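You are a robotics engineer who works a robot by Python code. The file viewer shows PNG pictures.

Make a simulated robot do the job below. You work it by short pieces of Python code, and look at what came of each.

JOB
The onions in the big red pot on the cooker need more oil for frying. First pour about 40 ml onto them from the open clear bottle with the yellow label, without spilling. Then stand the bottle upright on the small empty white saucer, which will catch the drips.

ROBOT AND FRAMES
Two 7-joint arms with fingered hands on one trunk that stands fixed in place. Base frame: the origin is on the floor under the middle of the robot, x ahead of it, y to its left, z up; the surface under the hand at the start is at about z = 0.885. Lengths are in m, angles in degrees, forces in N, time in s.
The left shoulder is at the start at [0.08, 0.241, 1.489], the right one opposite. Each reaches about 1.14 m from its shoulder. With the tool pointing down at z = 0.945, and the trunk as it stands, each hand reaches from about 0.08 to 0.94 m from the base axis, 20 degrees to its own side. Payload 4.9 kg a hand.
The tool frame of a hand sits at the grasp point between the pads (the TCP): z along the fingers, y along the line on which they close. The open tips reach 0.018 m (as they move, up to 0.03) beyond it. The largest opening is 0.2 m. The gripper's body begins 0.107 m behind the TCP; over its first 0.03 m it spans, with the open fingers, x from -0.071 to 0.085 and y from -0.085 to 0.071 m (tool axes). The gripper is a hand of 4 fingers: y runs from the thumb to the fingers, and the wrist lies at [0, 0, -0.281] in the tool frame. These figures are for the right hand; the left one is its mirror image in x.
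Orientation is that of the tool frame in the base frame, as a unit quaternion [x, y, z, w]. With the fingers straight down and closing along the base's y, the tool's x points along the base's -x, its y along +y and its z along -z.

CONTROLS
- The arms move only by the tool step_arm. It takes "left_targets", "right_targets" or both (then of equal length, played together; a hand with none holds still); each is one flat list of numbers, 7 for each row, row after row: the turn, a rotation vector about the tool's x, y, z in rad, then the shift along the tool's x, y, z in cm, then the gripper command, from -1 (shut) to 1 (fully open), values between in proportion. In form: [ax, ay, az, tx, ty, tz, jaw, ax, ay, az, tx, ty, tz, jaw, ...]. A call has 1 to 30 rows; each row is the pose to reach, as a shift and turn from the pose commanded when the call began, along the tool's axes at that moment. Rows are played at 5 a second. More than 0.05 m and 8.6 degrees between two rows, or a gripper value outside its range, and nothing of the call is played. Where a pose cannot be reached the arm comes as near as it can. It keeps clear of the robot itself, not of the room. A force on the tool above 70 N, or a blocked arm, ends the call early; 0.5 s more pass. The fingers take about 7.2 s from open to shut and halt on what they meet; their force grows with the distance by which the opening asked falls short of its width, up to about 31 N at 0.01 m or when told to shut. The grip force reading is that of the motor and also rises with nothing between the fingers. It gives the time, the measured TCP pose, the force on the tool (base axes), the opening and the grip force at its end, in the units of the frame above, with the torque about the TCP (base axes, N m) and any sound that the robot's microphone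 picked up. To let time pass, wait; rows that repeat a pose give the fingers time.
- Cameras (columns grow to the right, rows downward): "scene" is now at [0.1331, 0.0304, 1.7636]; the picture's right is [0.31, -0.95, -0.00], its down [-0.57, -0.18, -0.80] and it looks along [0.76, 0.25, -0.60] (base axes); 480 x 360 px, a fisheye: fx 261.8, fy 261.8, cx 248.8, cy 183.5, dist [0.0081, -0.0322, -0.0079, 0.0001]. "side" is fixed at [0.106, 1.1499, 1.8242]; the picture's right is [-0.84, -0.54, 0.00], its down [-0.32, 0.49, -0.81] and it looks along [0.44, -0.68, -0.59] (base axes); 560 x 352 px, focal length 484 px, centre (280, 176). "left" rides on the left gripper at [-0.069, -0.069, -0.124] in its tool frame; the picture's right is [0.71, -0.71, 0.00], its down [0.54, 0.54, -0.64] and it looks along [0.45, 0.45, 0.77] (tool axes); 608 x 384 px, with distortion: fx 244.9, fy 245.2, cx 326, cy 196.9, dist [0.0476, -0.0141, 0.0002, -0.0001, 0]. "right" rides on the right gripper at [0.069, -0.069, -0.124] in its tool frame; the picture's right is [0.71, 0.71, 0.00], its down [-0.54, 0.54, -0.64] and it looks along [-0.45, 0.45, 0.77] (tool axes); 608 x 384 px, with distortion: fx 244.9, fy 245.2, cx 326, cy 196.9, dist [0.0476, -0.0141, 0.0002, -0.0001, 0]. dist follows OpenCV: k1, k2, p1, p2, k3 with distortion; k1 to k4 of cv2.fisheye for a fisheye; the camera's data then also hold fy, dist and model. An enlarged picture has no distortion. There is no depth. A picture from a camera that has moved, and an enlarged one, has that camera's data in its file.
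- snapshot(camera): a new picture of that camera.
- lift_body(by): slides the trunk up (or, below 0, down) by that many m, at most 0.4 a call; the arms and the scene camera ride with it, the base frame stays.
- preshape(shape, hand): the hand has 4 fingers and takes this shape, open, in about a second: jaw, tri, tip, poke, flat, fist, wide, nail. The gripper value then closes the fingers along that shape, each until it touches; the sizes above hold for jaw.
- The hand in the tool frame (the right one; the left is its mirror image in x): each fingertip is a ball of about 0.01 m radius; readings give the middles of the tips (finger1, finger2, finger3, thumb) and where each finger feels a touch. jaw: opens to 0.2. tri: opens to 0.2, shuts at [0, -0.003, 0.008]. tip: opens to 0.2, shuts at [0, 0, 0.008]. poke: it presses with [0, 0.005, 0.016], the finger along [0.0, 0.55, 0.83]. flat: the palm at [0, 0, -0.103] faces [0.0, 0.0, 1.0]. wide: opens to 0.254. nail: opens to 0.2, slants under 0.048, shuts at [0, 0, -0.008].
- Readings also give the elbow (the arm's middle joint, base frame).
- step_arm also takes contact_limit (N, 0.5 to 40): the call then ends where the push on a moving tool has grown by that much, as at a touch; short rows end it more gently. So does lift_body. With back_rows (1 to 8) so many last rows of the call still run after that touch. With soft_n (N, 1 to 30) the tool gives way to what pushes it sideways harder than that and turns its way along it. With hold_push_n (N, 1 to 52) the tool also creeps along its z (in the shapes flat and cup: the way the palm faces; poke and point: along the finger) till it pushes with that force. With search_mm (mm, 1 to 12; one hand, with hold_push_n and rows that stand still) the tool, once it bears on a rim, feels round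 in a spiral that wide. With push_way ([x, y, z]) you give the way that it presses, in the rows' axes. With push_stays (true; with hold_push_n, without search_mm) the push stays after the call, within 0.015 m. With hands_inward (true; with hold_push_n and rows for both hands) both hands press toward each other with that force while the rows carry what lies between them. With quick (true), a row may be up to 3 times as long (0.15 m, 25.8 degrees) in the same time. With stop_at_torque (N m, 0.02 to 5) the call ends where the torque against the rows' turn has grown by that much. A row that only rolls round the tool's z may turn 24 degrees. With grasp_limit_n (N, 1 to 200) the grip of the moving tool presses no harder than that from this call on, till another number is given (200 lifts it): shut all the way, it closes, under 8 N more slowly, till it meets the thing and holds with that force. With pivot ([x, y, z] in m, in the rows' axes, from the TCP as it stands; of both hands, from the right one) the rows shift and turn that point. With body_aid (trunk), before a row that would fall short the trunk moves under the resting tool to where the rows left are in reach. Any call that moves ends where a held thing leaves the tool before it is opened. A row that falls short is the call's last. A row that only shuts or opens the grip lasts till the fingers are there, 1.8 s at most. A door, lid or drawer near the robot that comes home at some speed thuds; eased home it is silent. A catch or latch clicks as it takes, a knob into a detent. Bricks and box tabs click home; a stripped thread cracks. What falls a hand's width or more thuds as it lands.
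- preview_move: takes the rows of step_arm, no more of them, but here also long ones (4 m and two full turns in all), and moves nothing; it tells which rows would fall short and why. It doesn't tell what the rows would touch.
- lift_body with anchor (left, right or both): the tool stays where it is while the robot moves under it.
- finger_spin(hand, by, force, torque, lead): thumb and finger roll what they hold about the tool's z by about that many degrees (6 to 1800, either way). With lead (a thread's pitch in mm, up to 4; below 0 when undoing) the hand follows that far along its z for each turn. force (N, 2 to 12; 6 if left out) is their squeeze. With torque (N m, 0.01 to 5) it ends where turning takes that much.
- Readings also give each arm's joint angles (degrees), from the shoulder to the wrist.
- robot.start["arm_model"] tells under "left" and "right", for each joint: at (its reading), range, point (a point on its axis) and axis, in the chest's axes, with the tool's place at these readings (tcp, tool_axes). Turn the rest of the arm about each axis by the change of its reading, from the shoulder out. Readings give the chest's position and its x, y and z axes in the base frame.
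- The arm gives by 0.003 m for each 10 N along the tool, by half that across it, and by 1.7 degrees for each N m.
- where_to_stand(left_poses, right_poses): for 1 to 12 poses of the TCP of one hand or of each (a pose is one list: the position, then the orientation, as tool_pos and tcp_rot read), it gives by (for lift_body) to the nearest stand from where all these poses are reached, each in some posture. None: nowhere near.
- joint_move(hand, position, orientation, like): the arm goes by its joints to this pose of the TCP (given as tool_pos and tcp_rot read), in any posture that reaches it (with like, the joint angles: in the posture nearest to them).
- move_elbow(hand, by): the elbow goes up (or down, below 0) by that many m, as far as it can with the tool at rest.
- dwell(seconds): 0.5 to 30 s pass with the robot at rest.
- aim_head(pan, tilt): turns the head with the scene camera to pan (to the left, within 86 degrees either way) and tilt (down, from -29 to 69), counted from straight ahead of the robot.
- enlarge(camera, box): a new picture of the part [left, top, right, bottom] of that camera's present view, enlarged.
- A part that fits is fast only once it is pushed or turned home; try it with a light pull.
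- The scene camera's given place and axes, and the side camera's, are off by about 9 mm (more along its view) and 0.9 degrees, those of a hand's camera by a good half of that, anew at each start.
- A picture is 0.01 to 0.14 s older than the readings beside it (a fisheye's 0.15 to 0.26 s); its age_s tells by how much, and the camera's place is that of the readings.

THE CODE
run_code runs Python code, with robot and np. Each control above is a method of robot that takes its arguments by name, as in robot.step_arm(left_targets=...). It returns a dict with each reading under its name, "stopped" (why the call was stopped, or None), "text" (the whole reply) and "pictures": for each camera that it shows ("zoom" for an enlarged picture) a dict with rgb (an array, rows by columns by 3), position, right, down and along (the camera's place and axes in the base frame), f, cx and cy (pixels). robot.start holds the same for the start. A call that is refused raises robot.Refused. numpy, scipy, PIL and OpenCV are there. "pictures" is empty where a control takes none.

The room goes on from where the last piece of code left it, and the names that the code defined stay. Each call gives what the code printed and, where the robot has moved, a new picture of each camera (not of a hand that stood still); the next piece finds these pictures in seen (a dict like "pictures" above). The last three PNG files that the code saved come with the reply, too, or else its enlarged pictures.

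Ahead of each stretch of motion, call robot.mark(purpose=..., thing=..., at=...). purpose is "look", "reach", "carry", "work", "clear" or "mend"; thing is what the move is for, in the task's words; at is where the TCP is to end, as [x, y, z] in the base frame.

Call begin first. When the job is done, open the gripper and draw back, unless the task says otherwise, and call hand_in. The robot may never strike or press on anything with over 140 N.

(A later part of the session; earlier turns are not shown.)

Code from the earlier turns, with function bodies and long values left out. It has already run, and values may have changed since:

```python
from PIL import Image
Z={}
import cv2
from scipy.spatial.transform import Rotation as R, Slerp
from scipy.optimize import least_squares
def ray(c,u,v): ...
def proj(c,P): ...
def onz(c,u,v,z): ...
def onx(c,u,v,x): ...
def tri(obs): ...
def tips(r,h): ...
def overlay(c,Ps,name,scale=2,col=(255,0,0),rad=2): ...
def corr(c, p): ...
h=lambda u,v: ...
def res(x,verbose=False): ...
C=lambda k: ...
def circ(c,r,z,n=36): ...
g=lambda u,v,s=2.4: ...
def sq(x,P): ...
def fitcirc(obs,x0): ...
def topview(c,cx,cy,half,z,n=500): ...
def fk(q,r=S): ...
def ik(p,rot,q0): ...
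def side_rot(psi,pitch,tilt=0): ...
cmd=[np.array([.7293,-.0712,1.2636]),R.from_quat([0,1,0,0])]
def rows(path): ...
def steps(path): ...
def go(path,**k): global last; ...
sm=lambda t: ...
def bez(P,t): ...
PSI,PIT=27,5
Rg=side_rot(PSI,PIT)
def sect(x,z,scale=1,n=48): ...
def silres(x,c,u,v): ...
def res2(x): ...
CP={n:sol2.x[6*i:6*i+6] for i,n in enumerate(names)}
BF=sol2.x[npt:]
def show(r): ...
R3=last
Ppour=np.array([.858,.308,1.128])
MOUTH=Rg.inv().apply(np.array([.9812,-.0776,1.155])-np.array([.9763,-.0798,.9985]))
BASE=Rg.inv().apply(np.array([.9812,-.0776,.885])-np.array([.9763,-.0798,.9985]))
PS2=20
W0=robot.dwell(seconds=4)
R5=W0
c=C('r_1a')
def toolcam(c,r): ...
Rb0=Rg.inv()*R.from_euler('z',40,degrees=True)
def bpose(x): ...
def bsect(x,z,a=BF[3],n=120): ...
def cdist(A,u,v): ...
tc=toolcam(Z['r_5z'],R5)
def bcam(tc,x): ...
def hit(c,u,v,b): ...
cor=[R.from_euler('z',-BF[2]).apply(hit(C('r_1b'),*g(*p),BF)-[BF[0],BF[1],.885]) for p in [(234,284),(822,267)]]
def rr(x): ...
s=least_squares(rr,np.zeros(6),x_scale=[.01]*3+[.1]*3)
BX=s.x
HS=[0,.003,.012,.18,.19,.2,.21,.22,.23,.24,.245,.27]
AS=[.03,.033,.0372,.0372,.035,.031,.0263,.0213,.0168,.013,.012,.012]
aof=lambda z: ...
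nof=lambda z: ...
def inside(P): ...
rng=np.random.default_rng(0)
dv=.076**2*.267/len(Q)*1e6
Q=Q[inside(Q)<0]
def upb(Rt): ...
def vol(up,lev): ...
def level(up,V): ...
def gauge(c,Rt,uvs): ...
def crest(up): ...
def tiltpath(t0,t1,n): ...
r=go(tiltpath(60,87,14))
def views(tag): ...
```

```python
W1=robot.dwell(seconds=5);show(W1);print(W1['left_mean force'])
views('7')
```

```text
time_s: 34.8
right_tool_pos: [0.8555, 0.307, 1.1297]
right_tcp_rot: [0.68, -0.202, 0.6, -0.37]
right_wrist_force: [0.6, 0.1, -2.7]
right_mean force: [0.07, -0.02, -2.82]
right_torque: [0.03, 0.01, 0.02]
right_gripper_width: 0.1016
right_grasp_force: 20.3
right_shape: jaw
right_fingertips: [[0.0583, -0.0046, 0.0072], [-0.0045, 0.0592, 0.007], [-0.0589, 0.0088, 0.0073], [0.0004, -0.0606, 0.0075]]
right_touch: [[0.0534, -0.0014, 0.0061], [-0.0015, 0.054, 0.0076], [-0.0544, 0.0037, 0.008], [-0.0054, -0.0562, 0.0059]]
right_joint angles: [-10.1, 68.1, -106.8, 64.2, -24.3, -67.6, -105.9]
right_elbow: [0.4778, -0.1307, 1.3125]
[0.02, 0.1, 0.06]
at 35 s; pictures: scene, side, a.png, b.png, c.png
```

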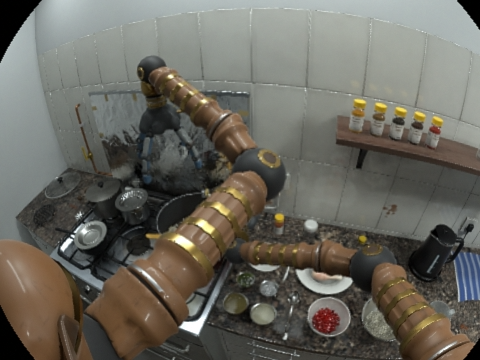

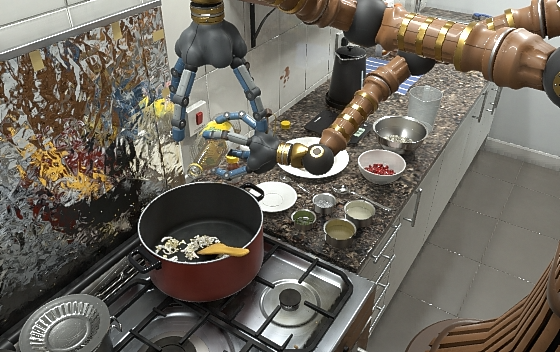

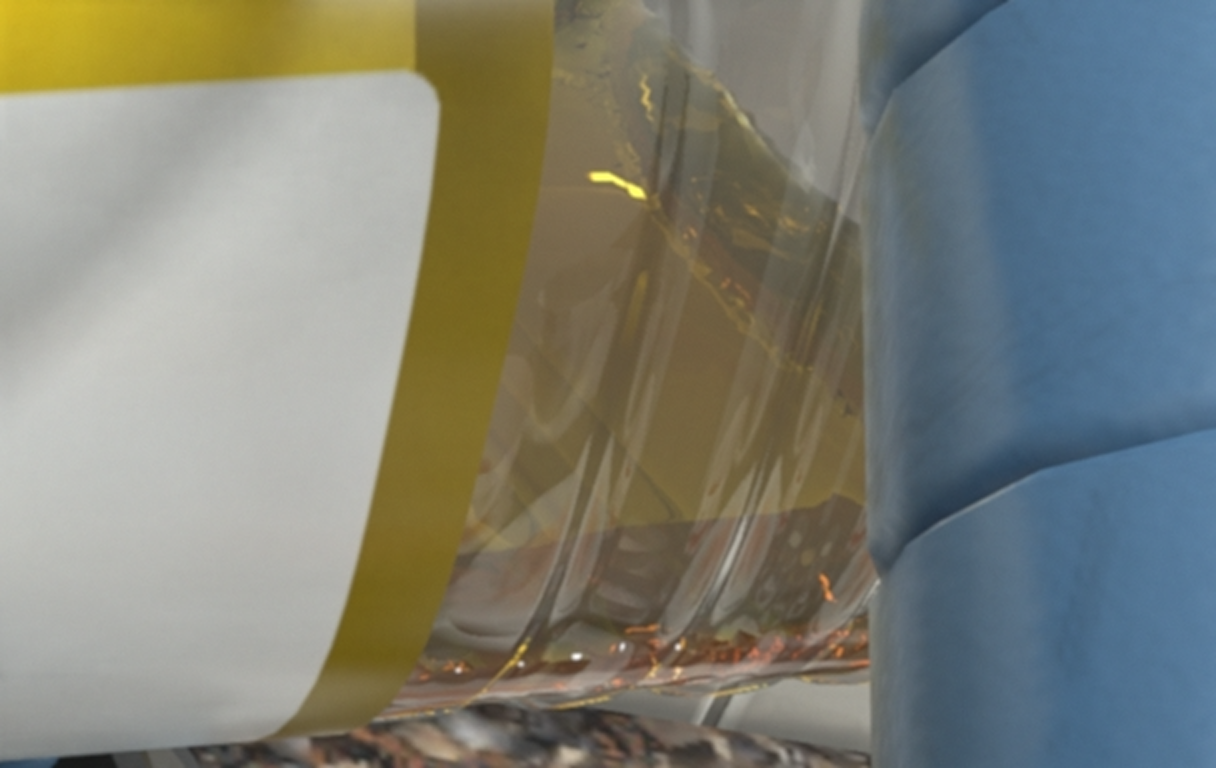

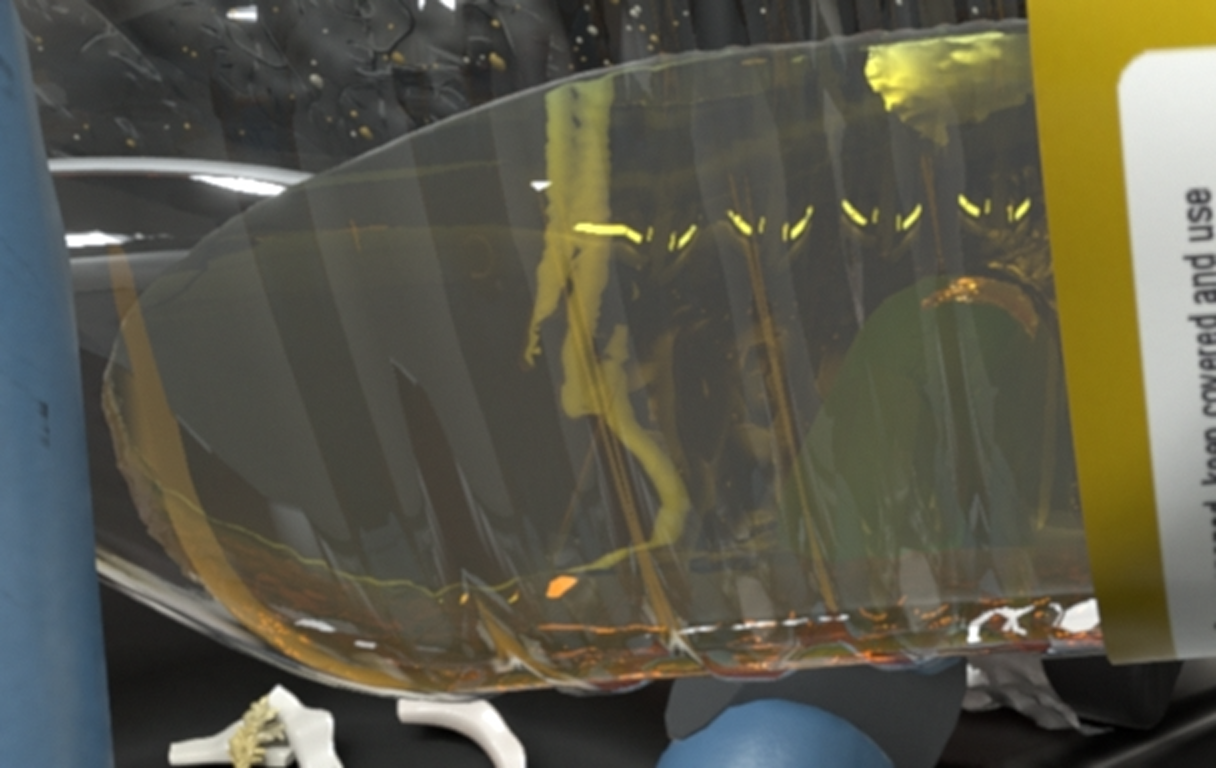

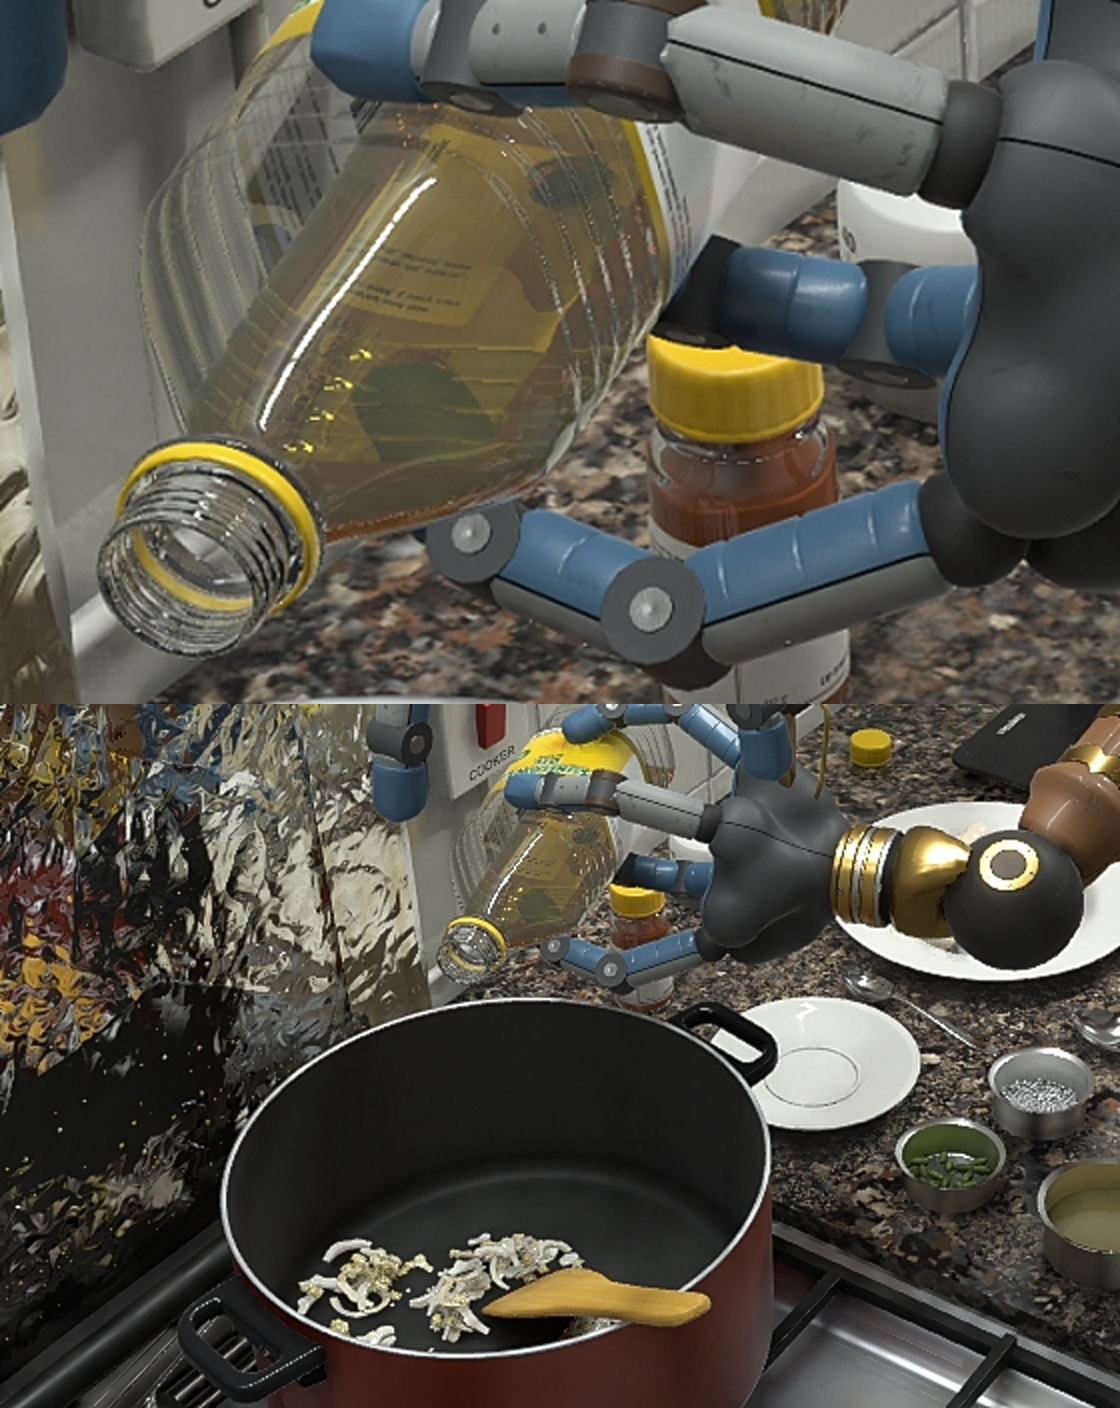

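```python
def gauge(c,Rt,uvs,far=False):
    bc=bcam(toolcam(c,R5),BX);up=upb(Rt);out=[]
    for u,v in uvs:
        o,d=ray(bc,u,v);P=o+np.arange(.05,.35,.00005)[::(-1 if far else 1),None]*d;e=inside(P);i=np.argmax(e<0)
        out.append((round(float(P[i,2]),3),round(float(vol(up,P[i]@up)),1)) if e[i]<0 else None)
    return out
print('far',gauge(Z['r_7b'],cmd[1],[h(*p) for p in [(1020,19),(800,44),(600,69),(450,119),(300,178),(200,240),(120,330)]],True))
print('near',gauge(Z['r_7b'],cmd[1],[h(*p) for p in [(1090,593),(800,610)]]))
def outline(up,V):
    lev=level(up,V);e1=np.array([0,0,1.])-up[2]*up;e1/=np.linalg.norm(e1);e2=np.cross(up,e1);out=[]
    for s in np.arange(-.05,.3,.003):
        P=lev*up+s*e1+np.arange(-.06,.06,.00005)[:,None]*e2;m=(inside(P)<0)&(P[:,2]>.003)&(P[:,2]<.27)
        if m.any(): out+=[P[m][0],P[m][-1]]
    return np.array(out)
def ov(k,Rt,name,Vs=(250,210)):
    bc=bcam(toolcam(Z[k],R5),BX);im=cv2.resize(np.ascontiguousarray(Z[k]['rgb']),None,fx=2,fy=2,interpolation=cv2.INTER_CUBIC)
    for V,col in zip(Vs,[(255,0,0),(0,255,255)]):
        for u,v in proj(bc,outline(upb(Rt),V)): cv2.circle(im,(int(round(2*u+.5)),int(round(2*v+.5))),2,col,-1)
    Image.fromarray(im).save(name)
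Z['r_7z']=robot.enlarge(camera='right',box=[150,80,510,307])['pictures']['zoom']
Z['r_7c']=robot.enlarge(camera='right',box=[150,165,320,272])['pictures']['zoom']
Z['r_7d']=robot.enlarge(camera='right',box=[380,150,540,255])['pictures']['zoom']
Z['l_7']=robot.enlarge(camera='left',box=[170,0,400,130])['pictures']['zoom']
Z['si_7p']=robot.enlarge(camera='side',box=[150,160,260,265])['pictures']['zoom']
Z['si_7f']=robot.enlarge(camera='side',box=[148,205,258,270])['pictures']['zoom']
Z['r_7p']=robot.enlarge(camera='right',box=[140,262,300,384])['pictures']['zoom']
ov('r_7c',cmd[1],'a.png');ov('r_7z',cmd[1],'b.png')
lip=np.array(W1['right_tool_pos'])+cmd[1].apply(MOUTH)-[0,0,.015];dirp=np.array([-np.sin(np.radians(PS2)),np.cos(np.radians(PS2)),0])
overlay(C('si_7p'),[lip+dirp*v*t-[0,0,4.9*t*t] for v in (0,.15,.3) for t in np.linspace(0,.204,14)],'c.png')
```

```text
far [(0.144, 238.4), (0.167, 229.5), (0.187, 233.0), (0.2, 230.7), (0.212, 238.8), (0.218, 237.6), (0.22, 243.6)]
near [(0.135, 241.7), (0.156, 256.6)]
at 35 s; pictures: a.png, b.png, c.png
```

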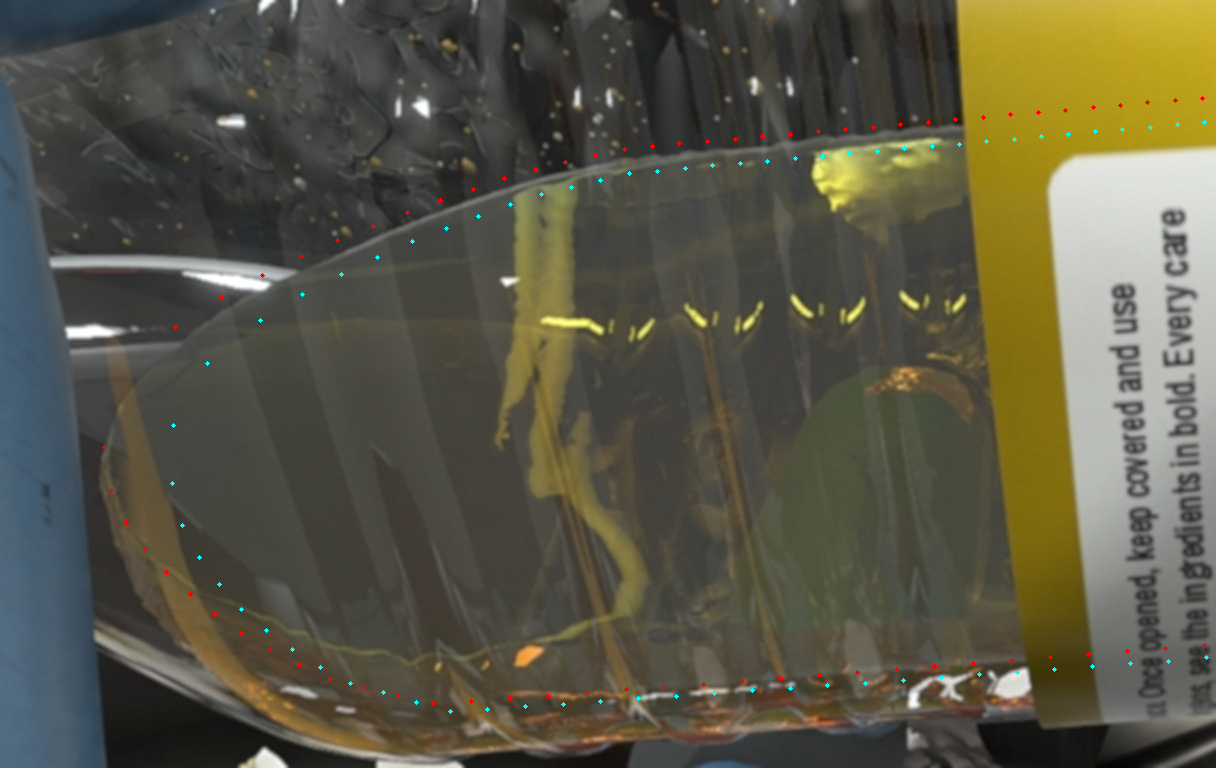

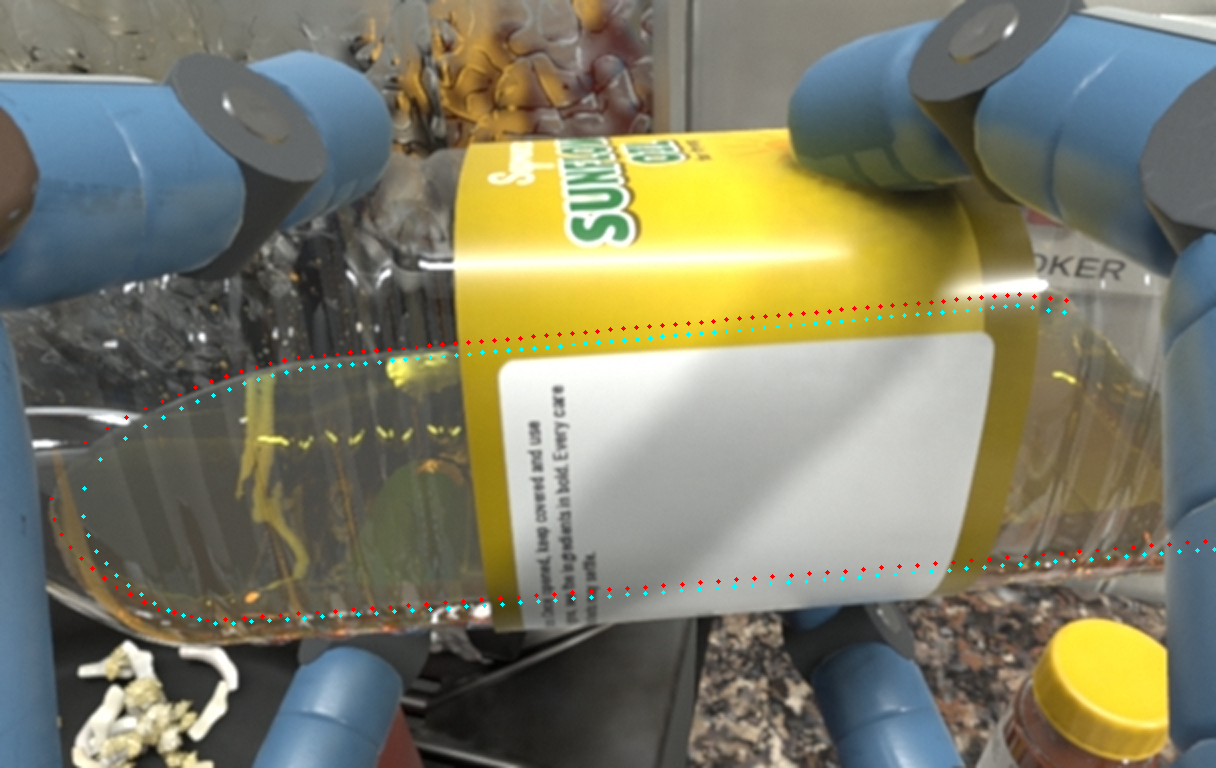

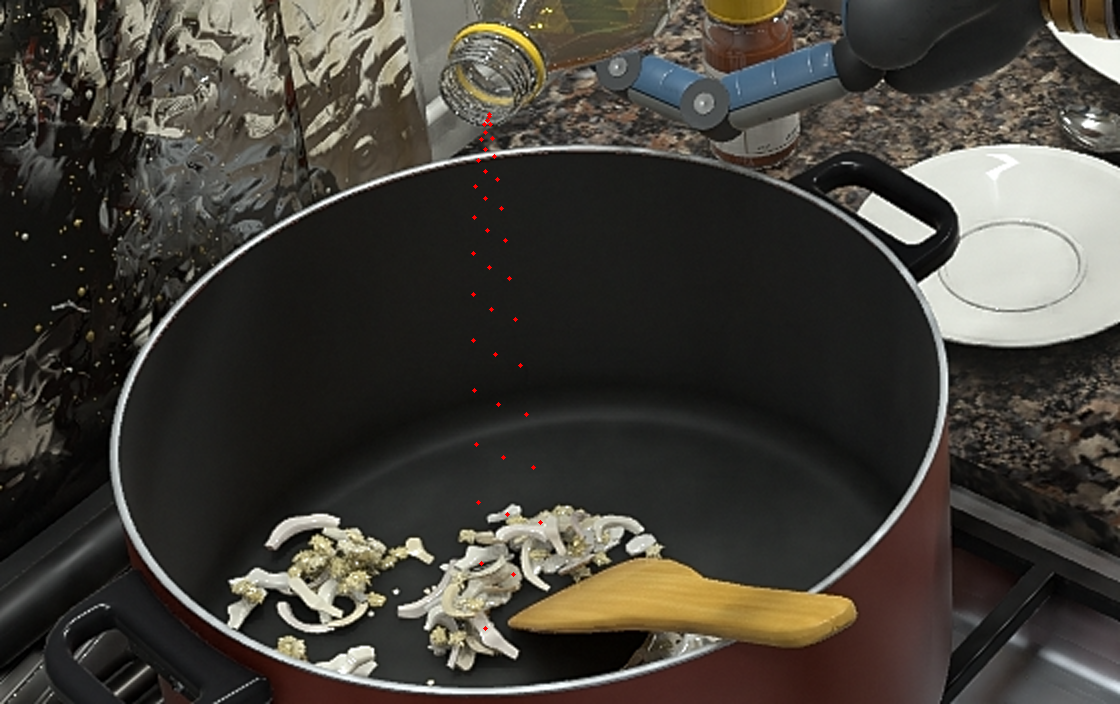

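```python
Rm=R.from_quat(W1['right_tcp_rot']);Pm=np.array(W1['right_tool_pos'])
o,d=ray(C('si_7p'),*h(711,106));ol=Rm.inv().apply(o-Pm);dl=Rm.inv().apply(d)
for y in (0,.004):
    P=ol+dl*(y-ol[1])/dl[1];print('knuckle tool',P)
    for t in (87,95): 
        Wp=Pm+side_rot(PS2,PIT,t).apply(P);print(t,Wp,np.linalg.norm(Wp[:2]-[.759,.497]))
def faredge(c,cols,v0=None):
    im=c['rgb'].astype(float);return None
REF=gauge(Z['r_7c'],cmd[1],[h(*p) for p in [(950,125),(850,137),(750,148),(650,158),(500,192),(400,227),(300,269)]],True);print(REF)
```

```text
knuckle tool [-0.0854 -0.     -0.0533]
87 [0.7874 0.3544 1.0728] 0.14539850458768028
95 [0.7903 0.3463 1.0639] 0.15388112369687537
knuckle tool [-0.0847  0.004  -0.0517]
87 [0.7897 0.3517 1.0703] 0.1484921737524006
95 [0.7927 0.3434 1.0619] 0.1573037553880614
[(0.145, 241.2), (0.156, 235.9), (0.167, 232.5), (0.178, 230.4), (0.193, 232.0), (0.202, 233.9), (0.21, 236.8)]
at 35 s; pictures: none, as the robot has not moved
```

```python
Pold=Ppour.copy();Ppour=np.array([.854,.326,1.142])
robot.mark(purpose='work',thing='pour about 40 ml of oil onto the onions in the red pot',at=Ppour.tolist())
N=10
r=go([(Pold+(Ppour-Pold)*sm(t*1.25),side_rot(PS2,PIT,87+5.5*sm(t)),-1) for t in np.arange(1,N+1)/N]);TILT=92.5
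def views2(tag):
    Z['r_'+tag+'c']=robot.enlarge(camera='right',box=[150,165,320,272])['pictures']['zoom']
    Z['si_'+tag+'p']=robot.enlarge(camera='side',box=[150,160,260,265])['pictures']['zoom']
    ov('r_'+tag+'c',cmd[1],'a.png',(234,194));overlay(C('si_'+tag+'p'),None,'c.png')
views2('8');show(r)
```

```text
time_s: 36.8
right_tool_pos: [0.8507, 0.3254, 1.1423]
right_tcp_rot: [0.686, -0.169, 0.619, -0.342]
right_wrist_force: [0.1, 0.4, -2.7]
right_torque: [-0.02, 0.04, 0.0]
right_gripper_width: 0.1013
right_grasp_force: 19.6
right_shape: jaw
right_fingertips: [[0.0583, -0.0055, 0.0065], [-0.0046, 0.0586, 0.0069], [-0.0589, 0.0088, 0.0073], [0.0004, -0.0606, 0.0075]]
right_touch: [[0.0532, -0.0004, 0.0061], [-0.0016, 0.0531, 0.008], [-0.0548, 0.0032, 0.0079], [-0.0051, -0.0565, 0.0063]]
right_joint angles: [-12.6, 70.1, -108.2, 63.1, -21.5, -68.7, -110.7]
right_elbow: [0.4802, -0.1124, 1.3247]
right joints allow a turn about the tool's z of: [310.0, -80.0]
at 38 s; pictures: scene, right, side, a.png, c.png
```

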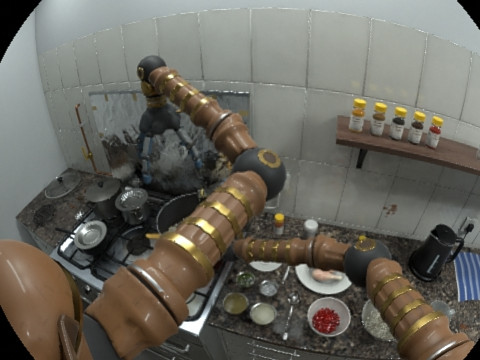

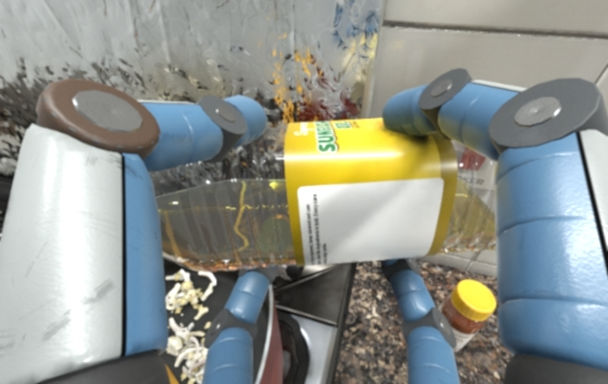

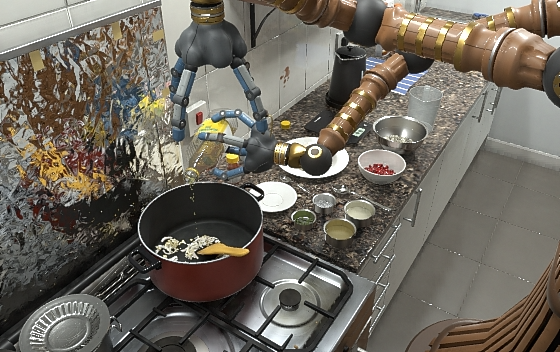

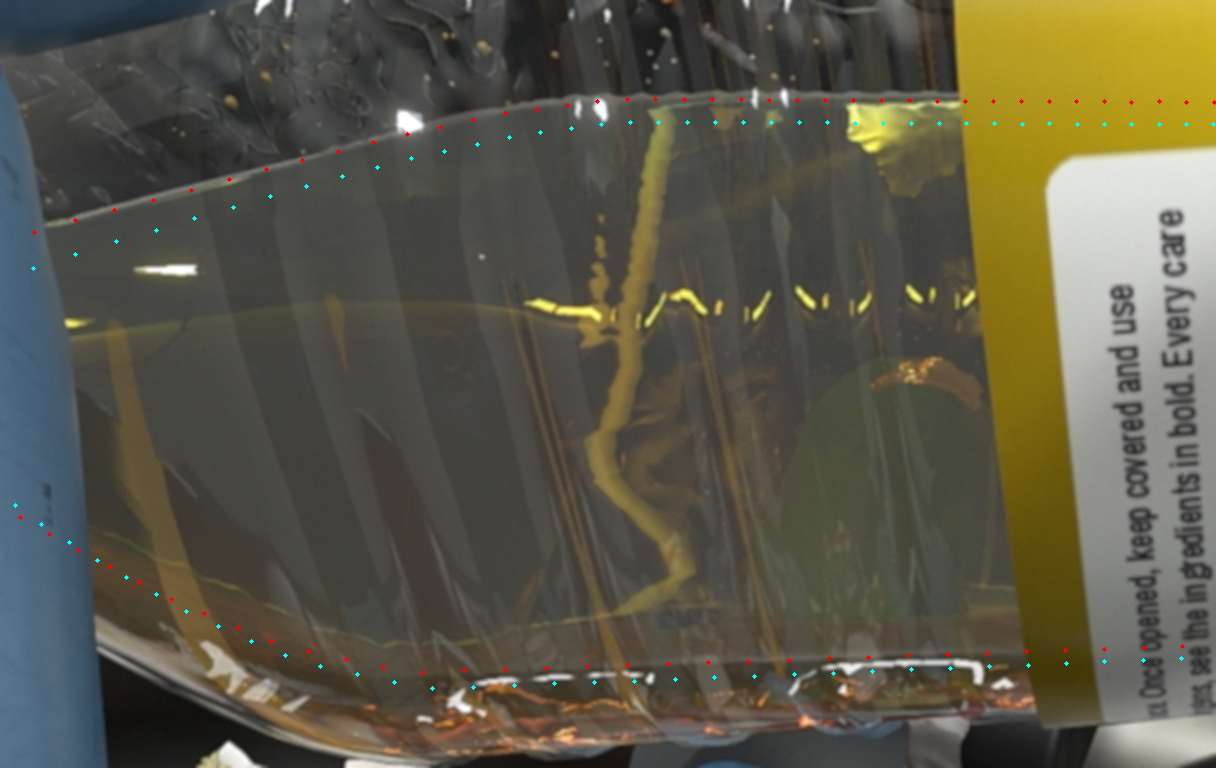

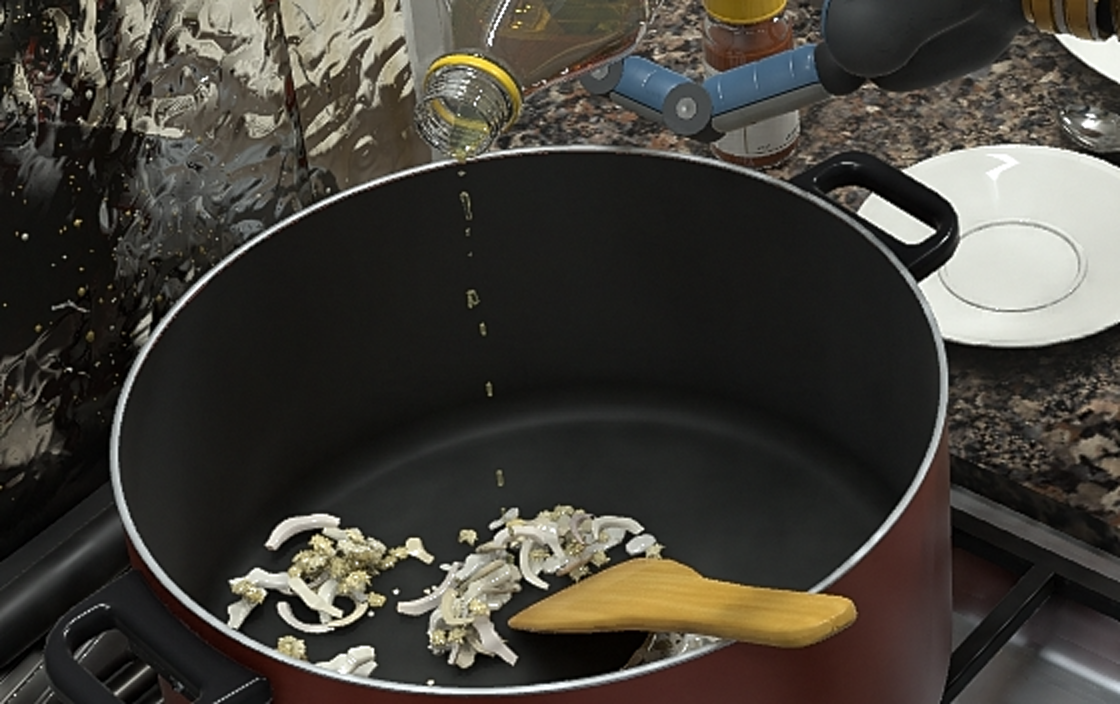

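```python
r=go(tiltpath(92.5,93.6,5));TILT=93.6
views2('9');print(r['time_s'],r['right_tcp_rot'],r['right_gripper_width'])
print(gauge(Z['r_8c'],side_rot(PS2,PIT,92.5),[h(*p) for p in [(950,93),(850,92),(720,91),(630,93),(500,107),(380,133),(300,158)]],True))
```

```text
42.0 [0.687, -0.16, 0.625, -0.334] 0.1012
[(0.145, 247.6), (0.155, 248.6), (0.169, 249.2), (0.179, 244.7), (0.191, 246.5), (0.202, 246.1), (0.209, 237.8)]
at 43 s; pictures: scene, side, a.png, c.png
```

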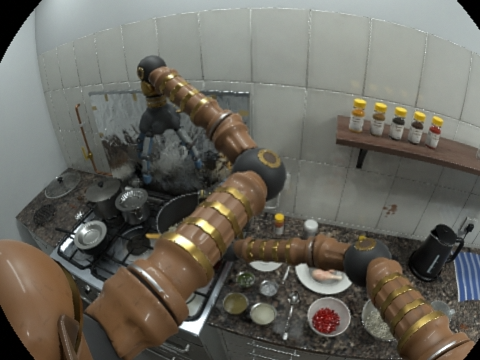

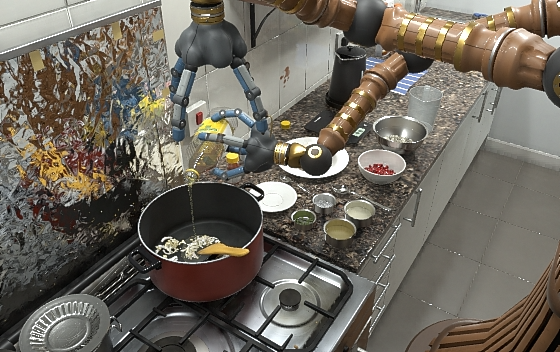

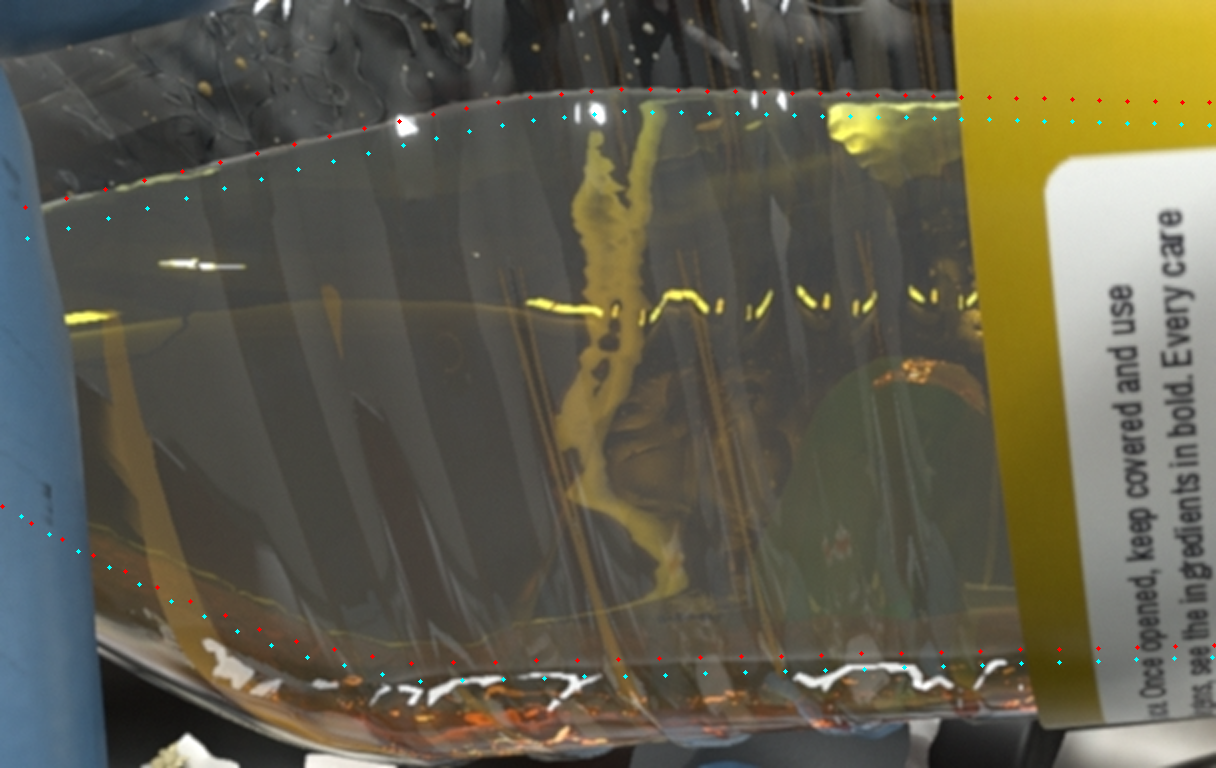

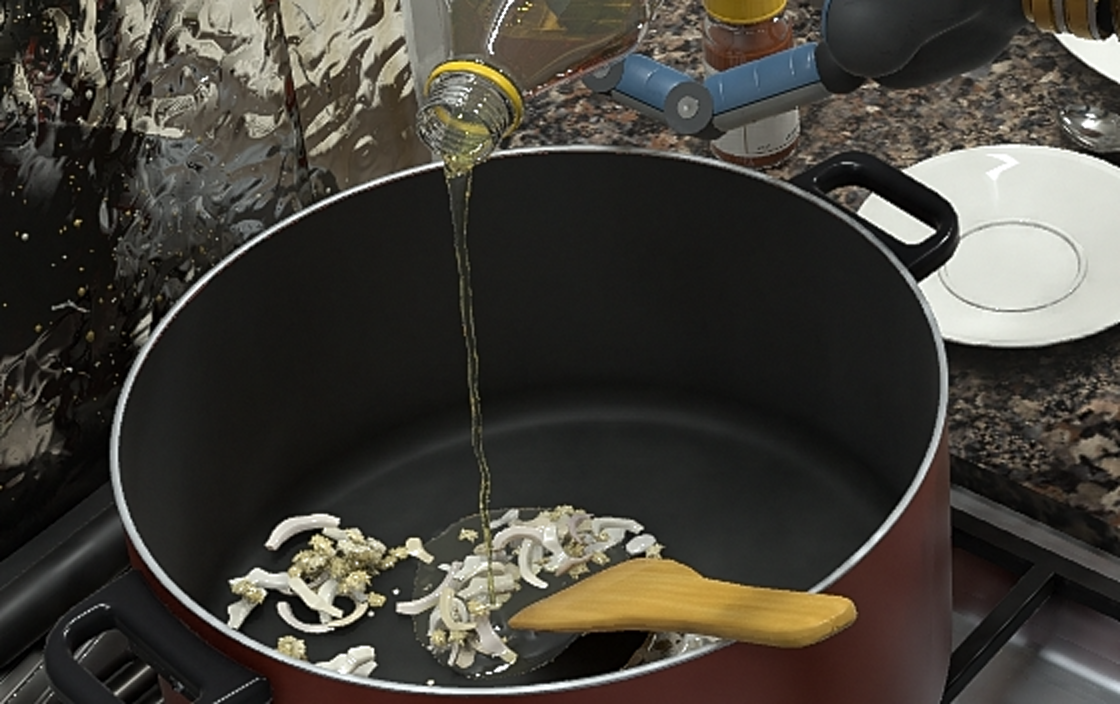

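```python
import time
COLS=list(range(338,370,4))+list(range(402,468,4))
def edge(c):
    L=c['rgb'].astype(float)[...,:2].mean(2);out=[]
    for u in COLS:
        p=L[:,u-2:u+3].mean(1);bg=np.median(p[33:41]);th=bg+17;v=np.nan
        for i in range(40,75):
            if (p[i:i+4]>th).all() and p[i-1]<=th: v=i-1+(th-p[i-1])/(p[i]-p[i-1]);break
        out.append(v)
    return np.array(out)
hist=[];PICS=[]
back=[(Ppour,side_rot(PS2,PIT,t),-1) for t in (92.4,90.8,89.3,88.1,87.3,87)]
try:
    E9=edge(Z['r_9c']);t=45.5
    for it in range(12):
        c=robot.enlarge(camera='right',box=[150,165,320,272])['pictures']['zoom'];PICS.append(c)
        d=edge(c)-E9;m=np.nanmedian(d);mad=np.nanmedian(abs(d-m));out=11+3.6*m
        rate=max((out-11)/(t-42.1),.5)*.75
        hist.append((round(t,1),round(m,2),round(mad,2),round(out,1),round(rate,1)))
        if not(m>.3) or mad>1.2 or out+rate*1.0>=39.5: break
        wait=float(np.clip((39.5-out)/rate*.6-1,.5,2))
        t=robot.dwell(seconds=wait)['time_s']+.15
finally:
    r=go(back);TILT=87
print(hist,r['time_s'])
W2=robot.dwell(seconds=4);print(W2['right_mean force'],W2['right_gripper_width'],W2['right_tcp_rot'])
views2('10')
```

```text
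[(45.5, np.float64(10.72), np.float64(0.75), np.float64(49.6), np.float64(8.5))] 47.6
[-0.02, 0.04, -2.37] 0.1013 [0.679, -0.199, 0.604, -0.366]
at 53 s; pictures: scene, right, side, a.png, c.png
```

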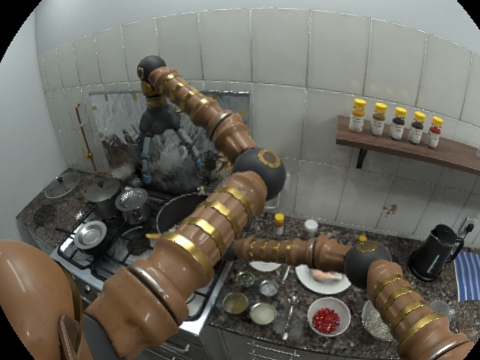

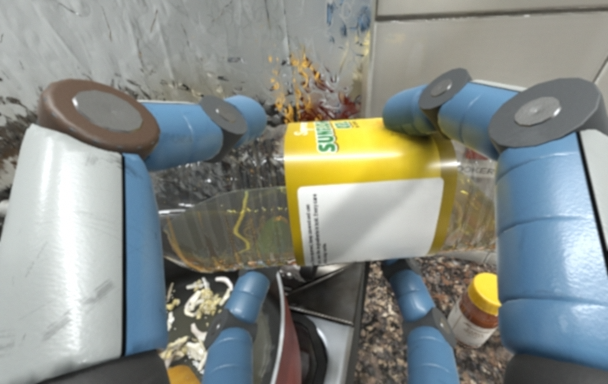

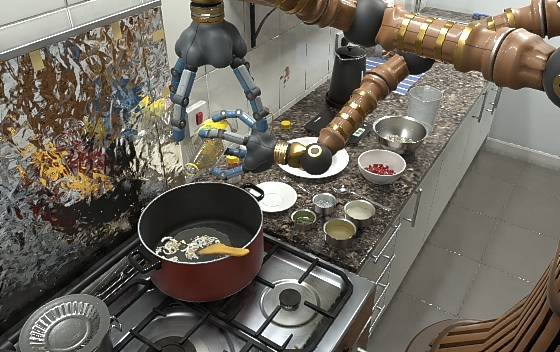

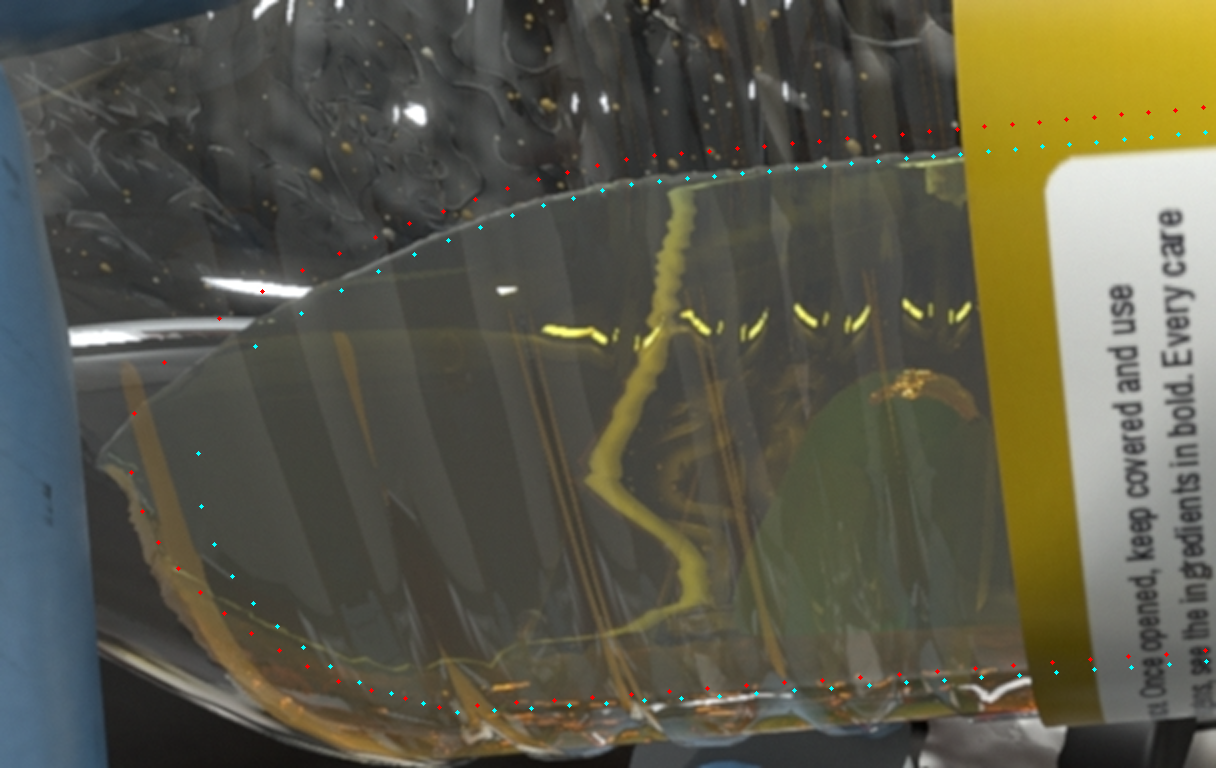

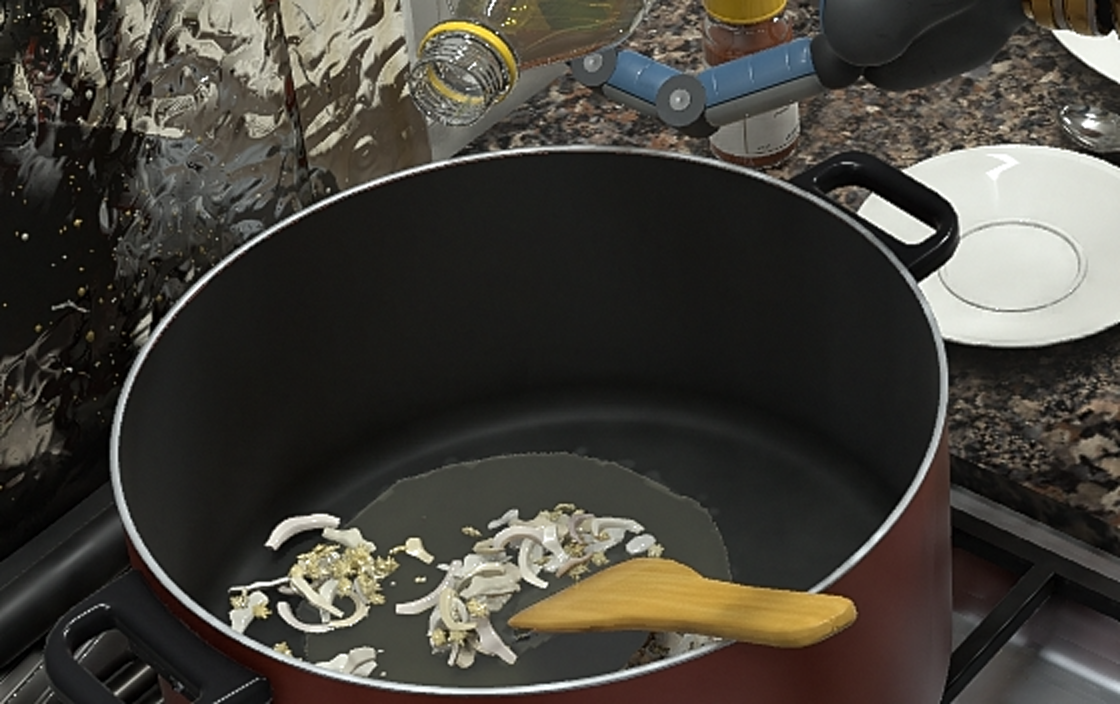

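```python
Z['r_11c']=robot.enlarge(camera='right',box=[150,165,320,272])['pictures']['zoom']
for w in (W0,W1,W2):
    up=upb(R.from_quat(w['right_tcp_rot']));up2=upb(fk(w['right_joint angles'],w)[1]);print(np.degrees(np.arccos(up[2])),np.degrees(np.arccos(up2[2])),w['right_joint angles'],w['right_tool_pos'])
print(gauge(Z['r_7c'],R.from_quat(W1['right_tcp_rot']),[h(*p) for p in [(950,125),(850,137),(750,148),(650,158),(500,192),(400,227),(300,269)]],True))
print(gauge(Z['r_10c'],R.from_quat(W2['right_tcp_rot']),[h(*p) for p in [(950,149),(850,157),(750,167),(650,176),(500,208),(400,248),(300,295)]],True))
Z['r_xc']=PICS[0]
ov('r_xc',side_rot(PS2,PIT,93.6),'a.png',(234,194));ov('r_11c',cmd[1],'b.png',(234,194))
Z['si_11']=robot.enlarge(camera='side',box=[120,130,340,310])['pictures']['zoom'];overlay(C('si_11'),None,'c.png')
```

```text
60.65798027842551 60.73546103792723 [-8.2, 64.5, -99.7, 65.6, -26.8, -64.3, -85.6] [0.8559, 0.3079, 1.1278]
87.53090335848772 87.6174362594938 [-10.1, 68.1, -106.8, 64.2, -24.3, -67.6, -105.9] [0.8555, 0.307, 1.1297]
88.20204726405635 88.15584107447751 [-12.2, 69.4, -106.6, 63.3, -22.4, -68.3, -106.9] [0.8527, 0.3239, 1.1427]
[(0.145, 242.7), (0.156, 238.0), (0.167, 235.3), (0.178, 233.8), (0.193, 236.4), (0.202, 239.0), (0.21, 242.3)]
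[(0.145, 199.1), (0.156, 199.2), (0.167, 196.6), (0.178, 195.2), (0.193, 200.8), (0.202, 198.0), (0.21, 199.2)]
at 57 s; pictures: a.png, b.png, c.png
```

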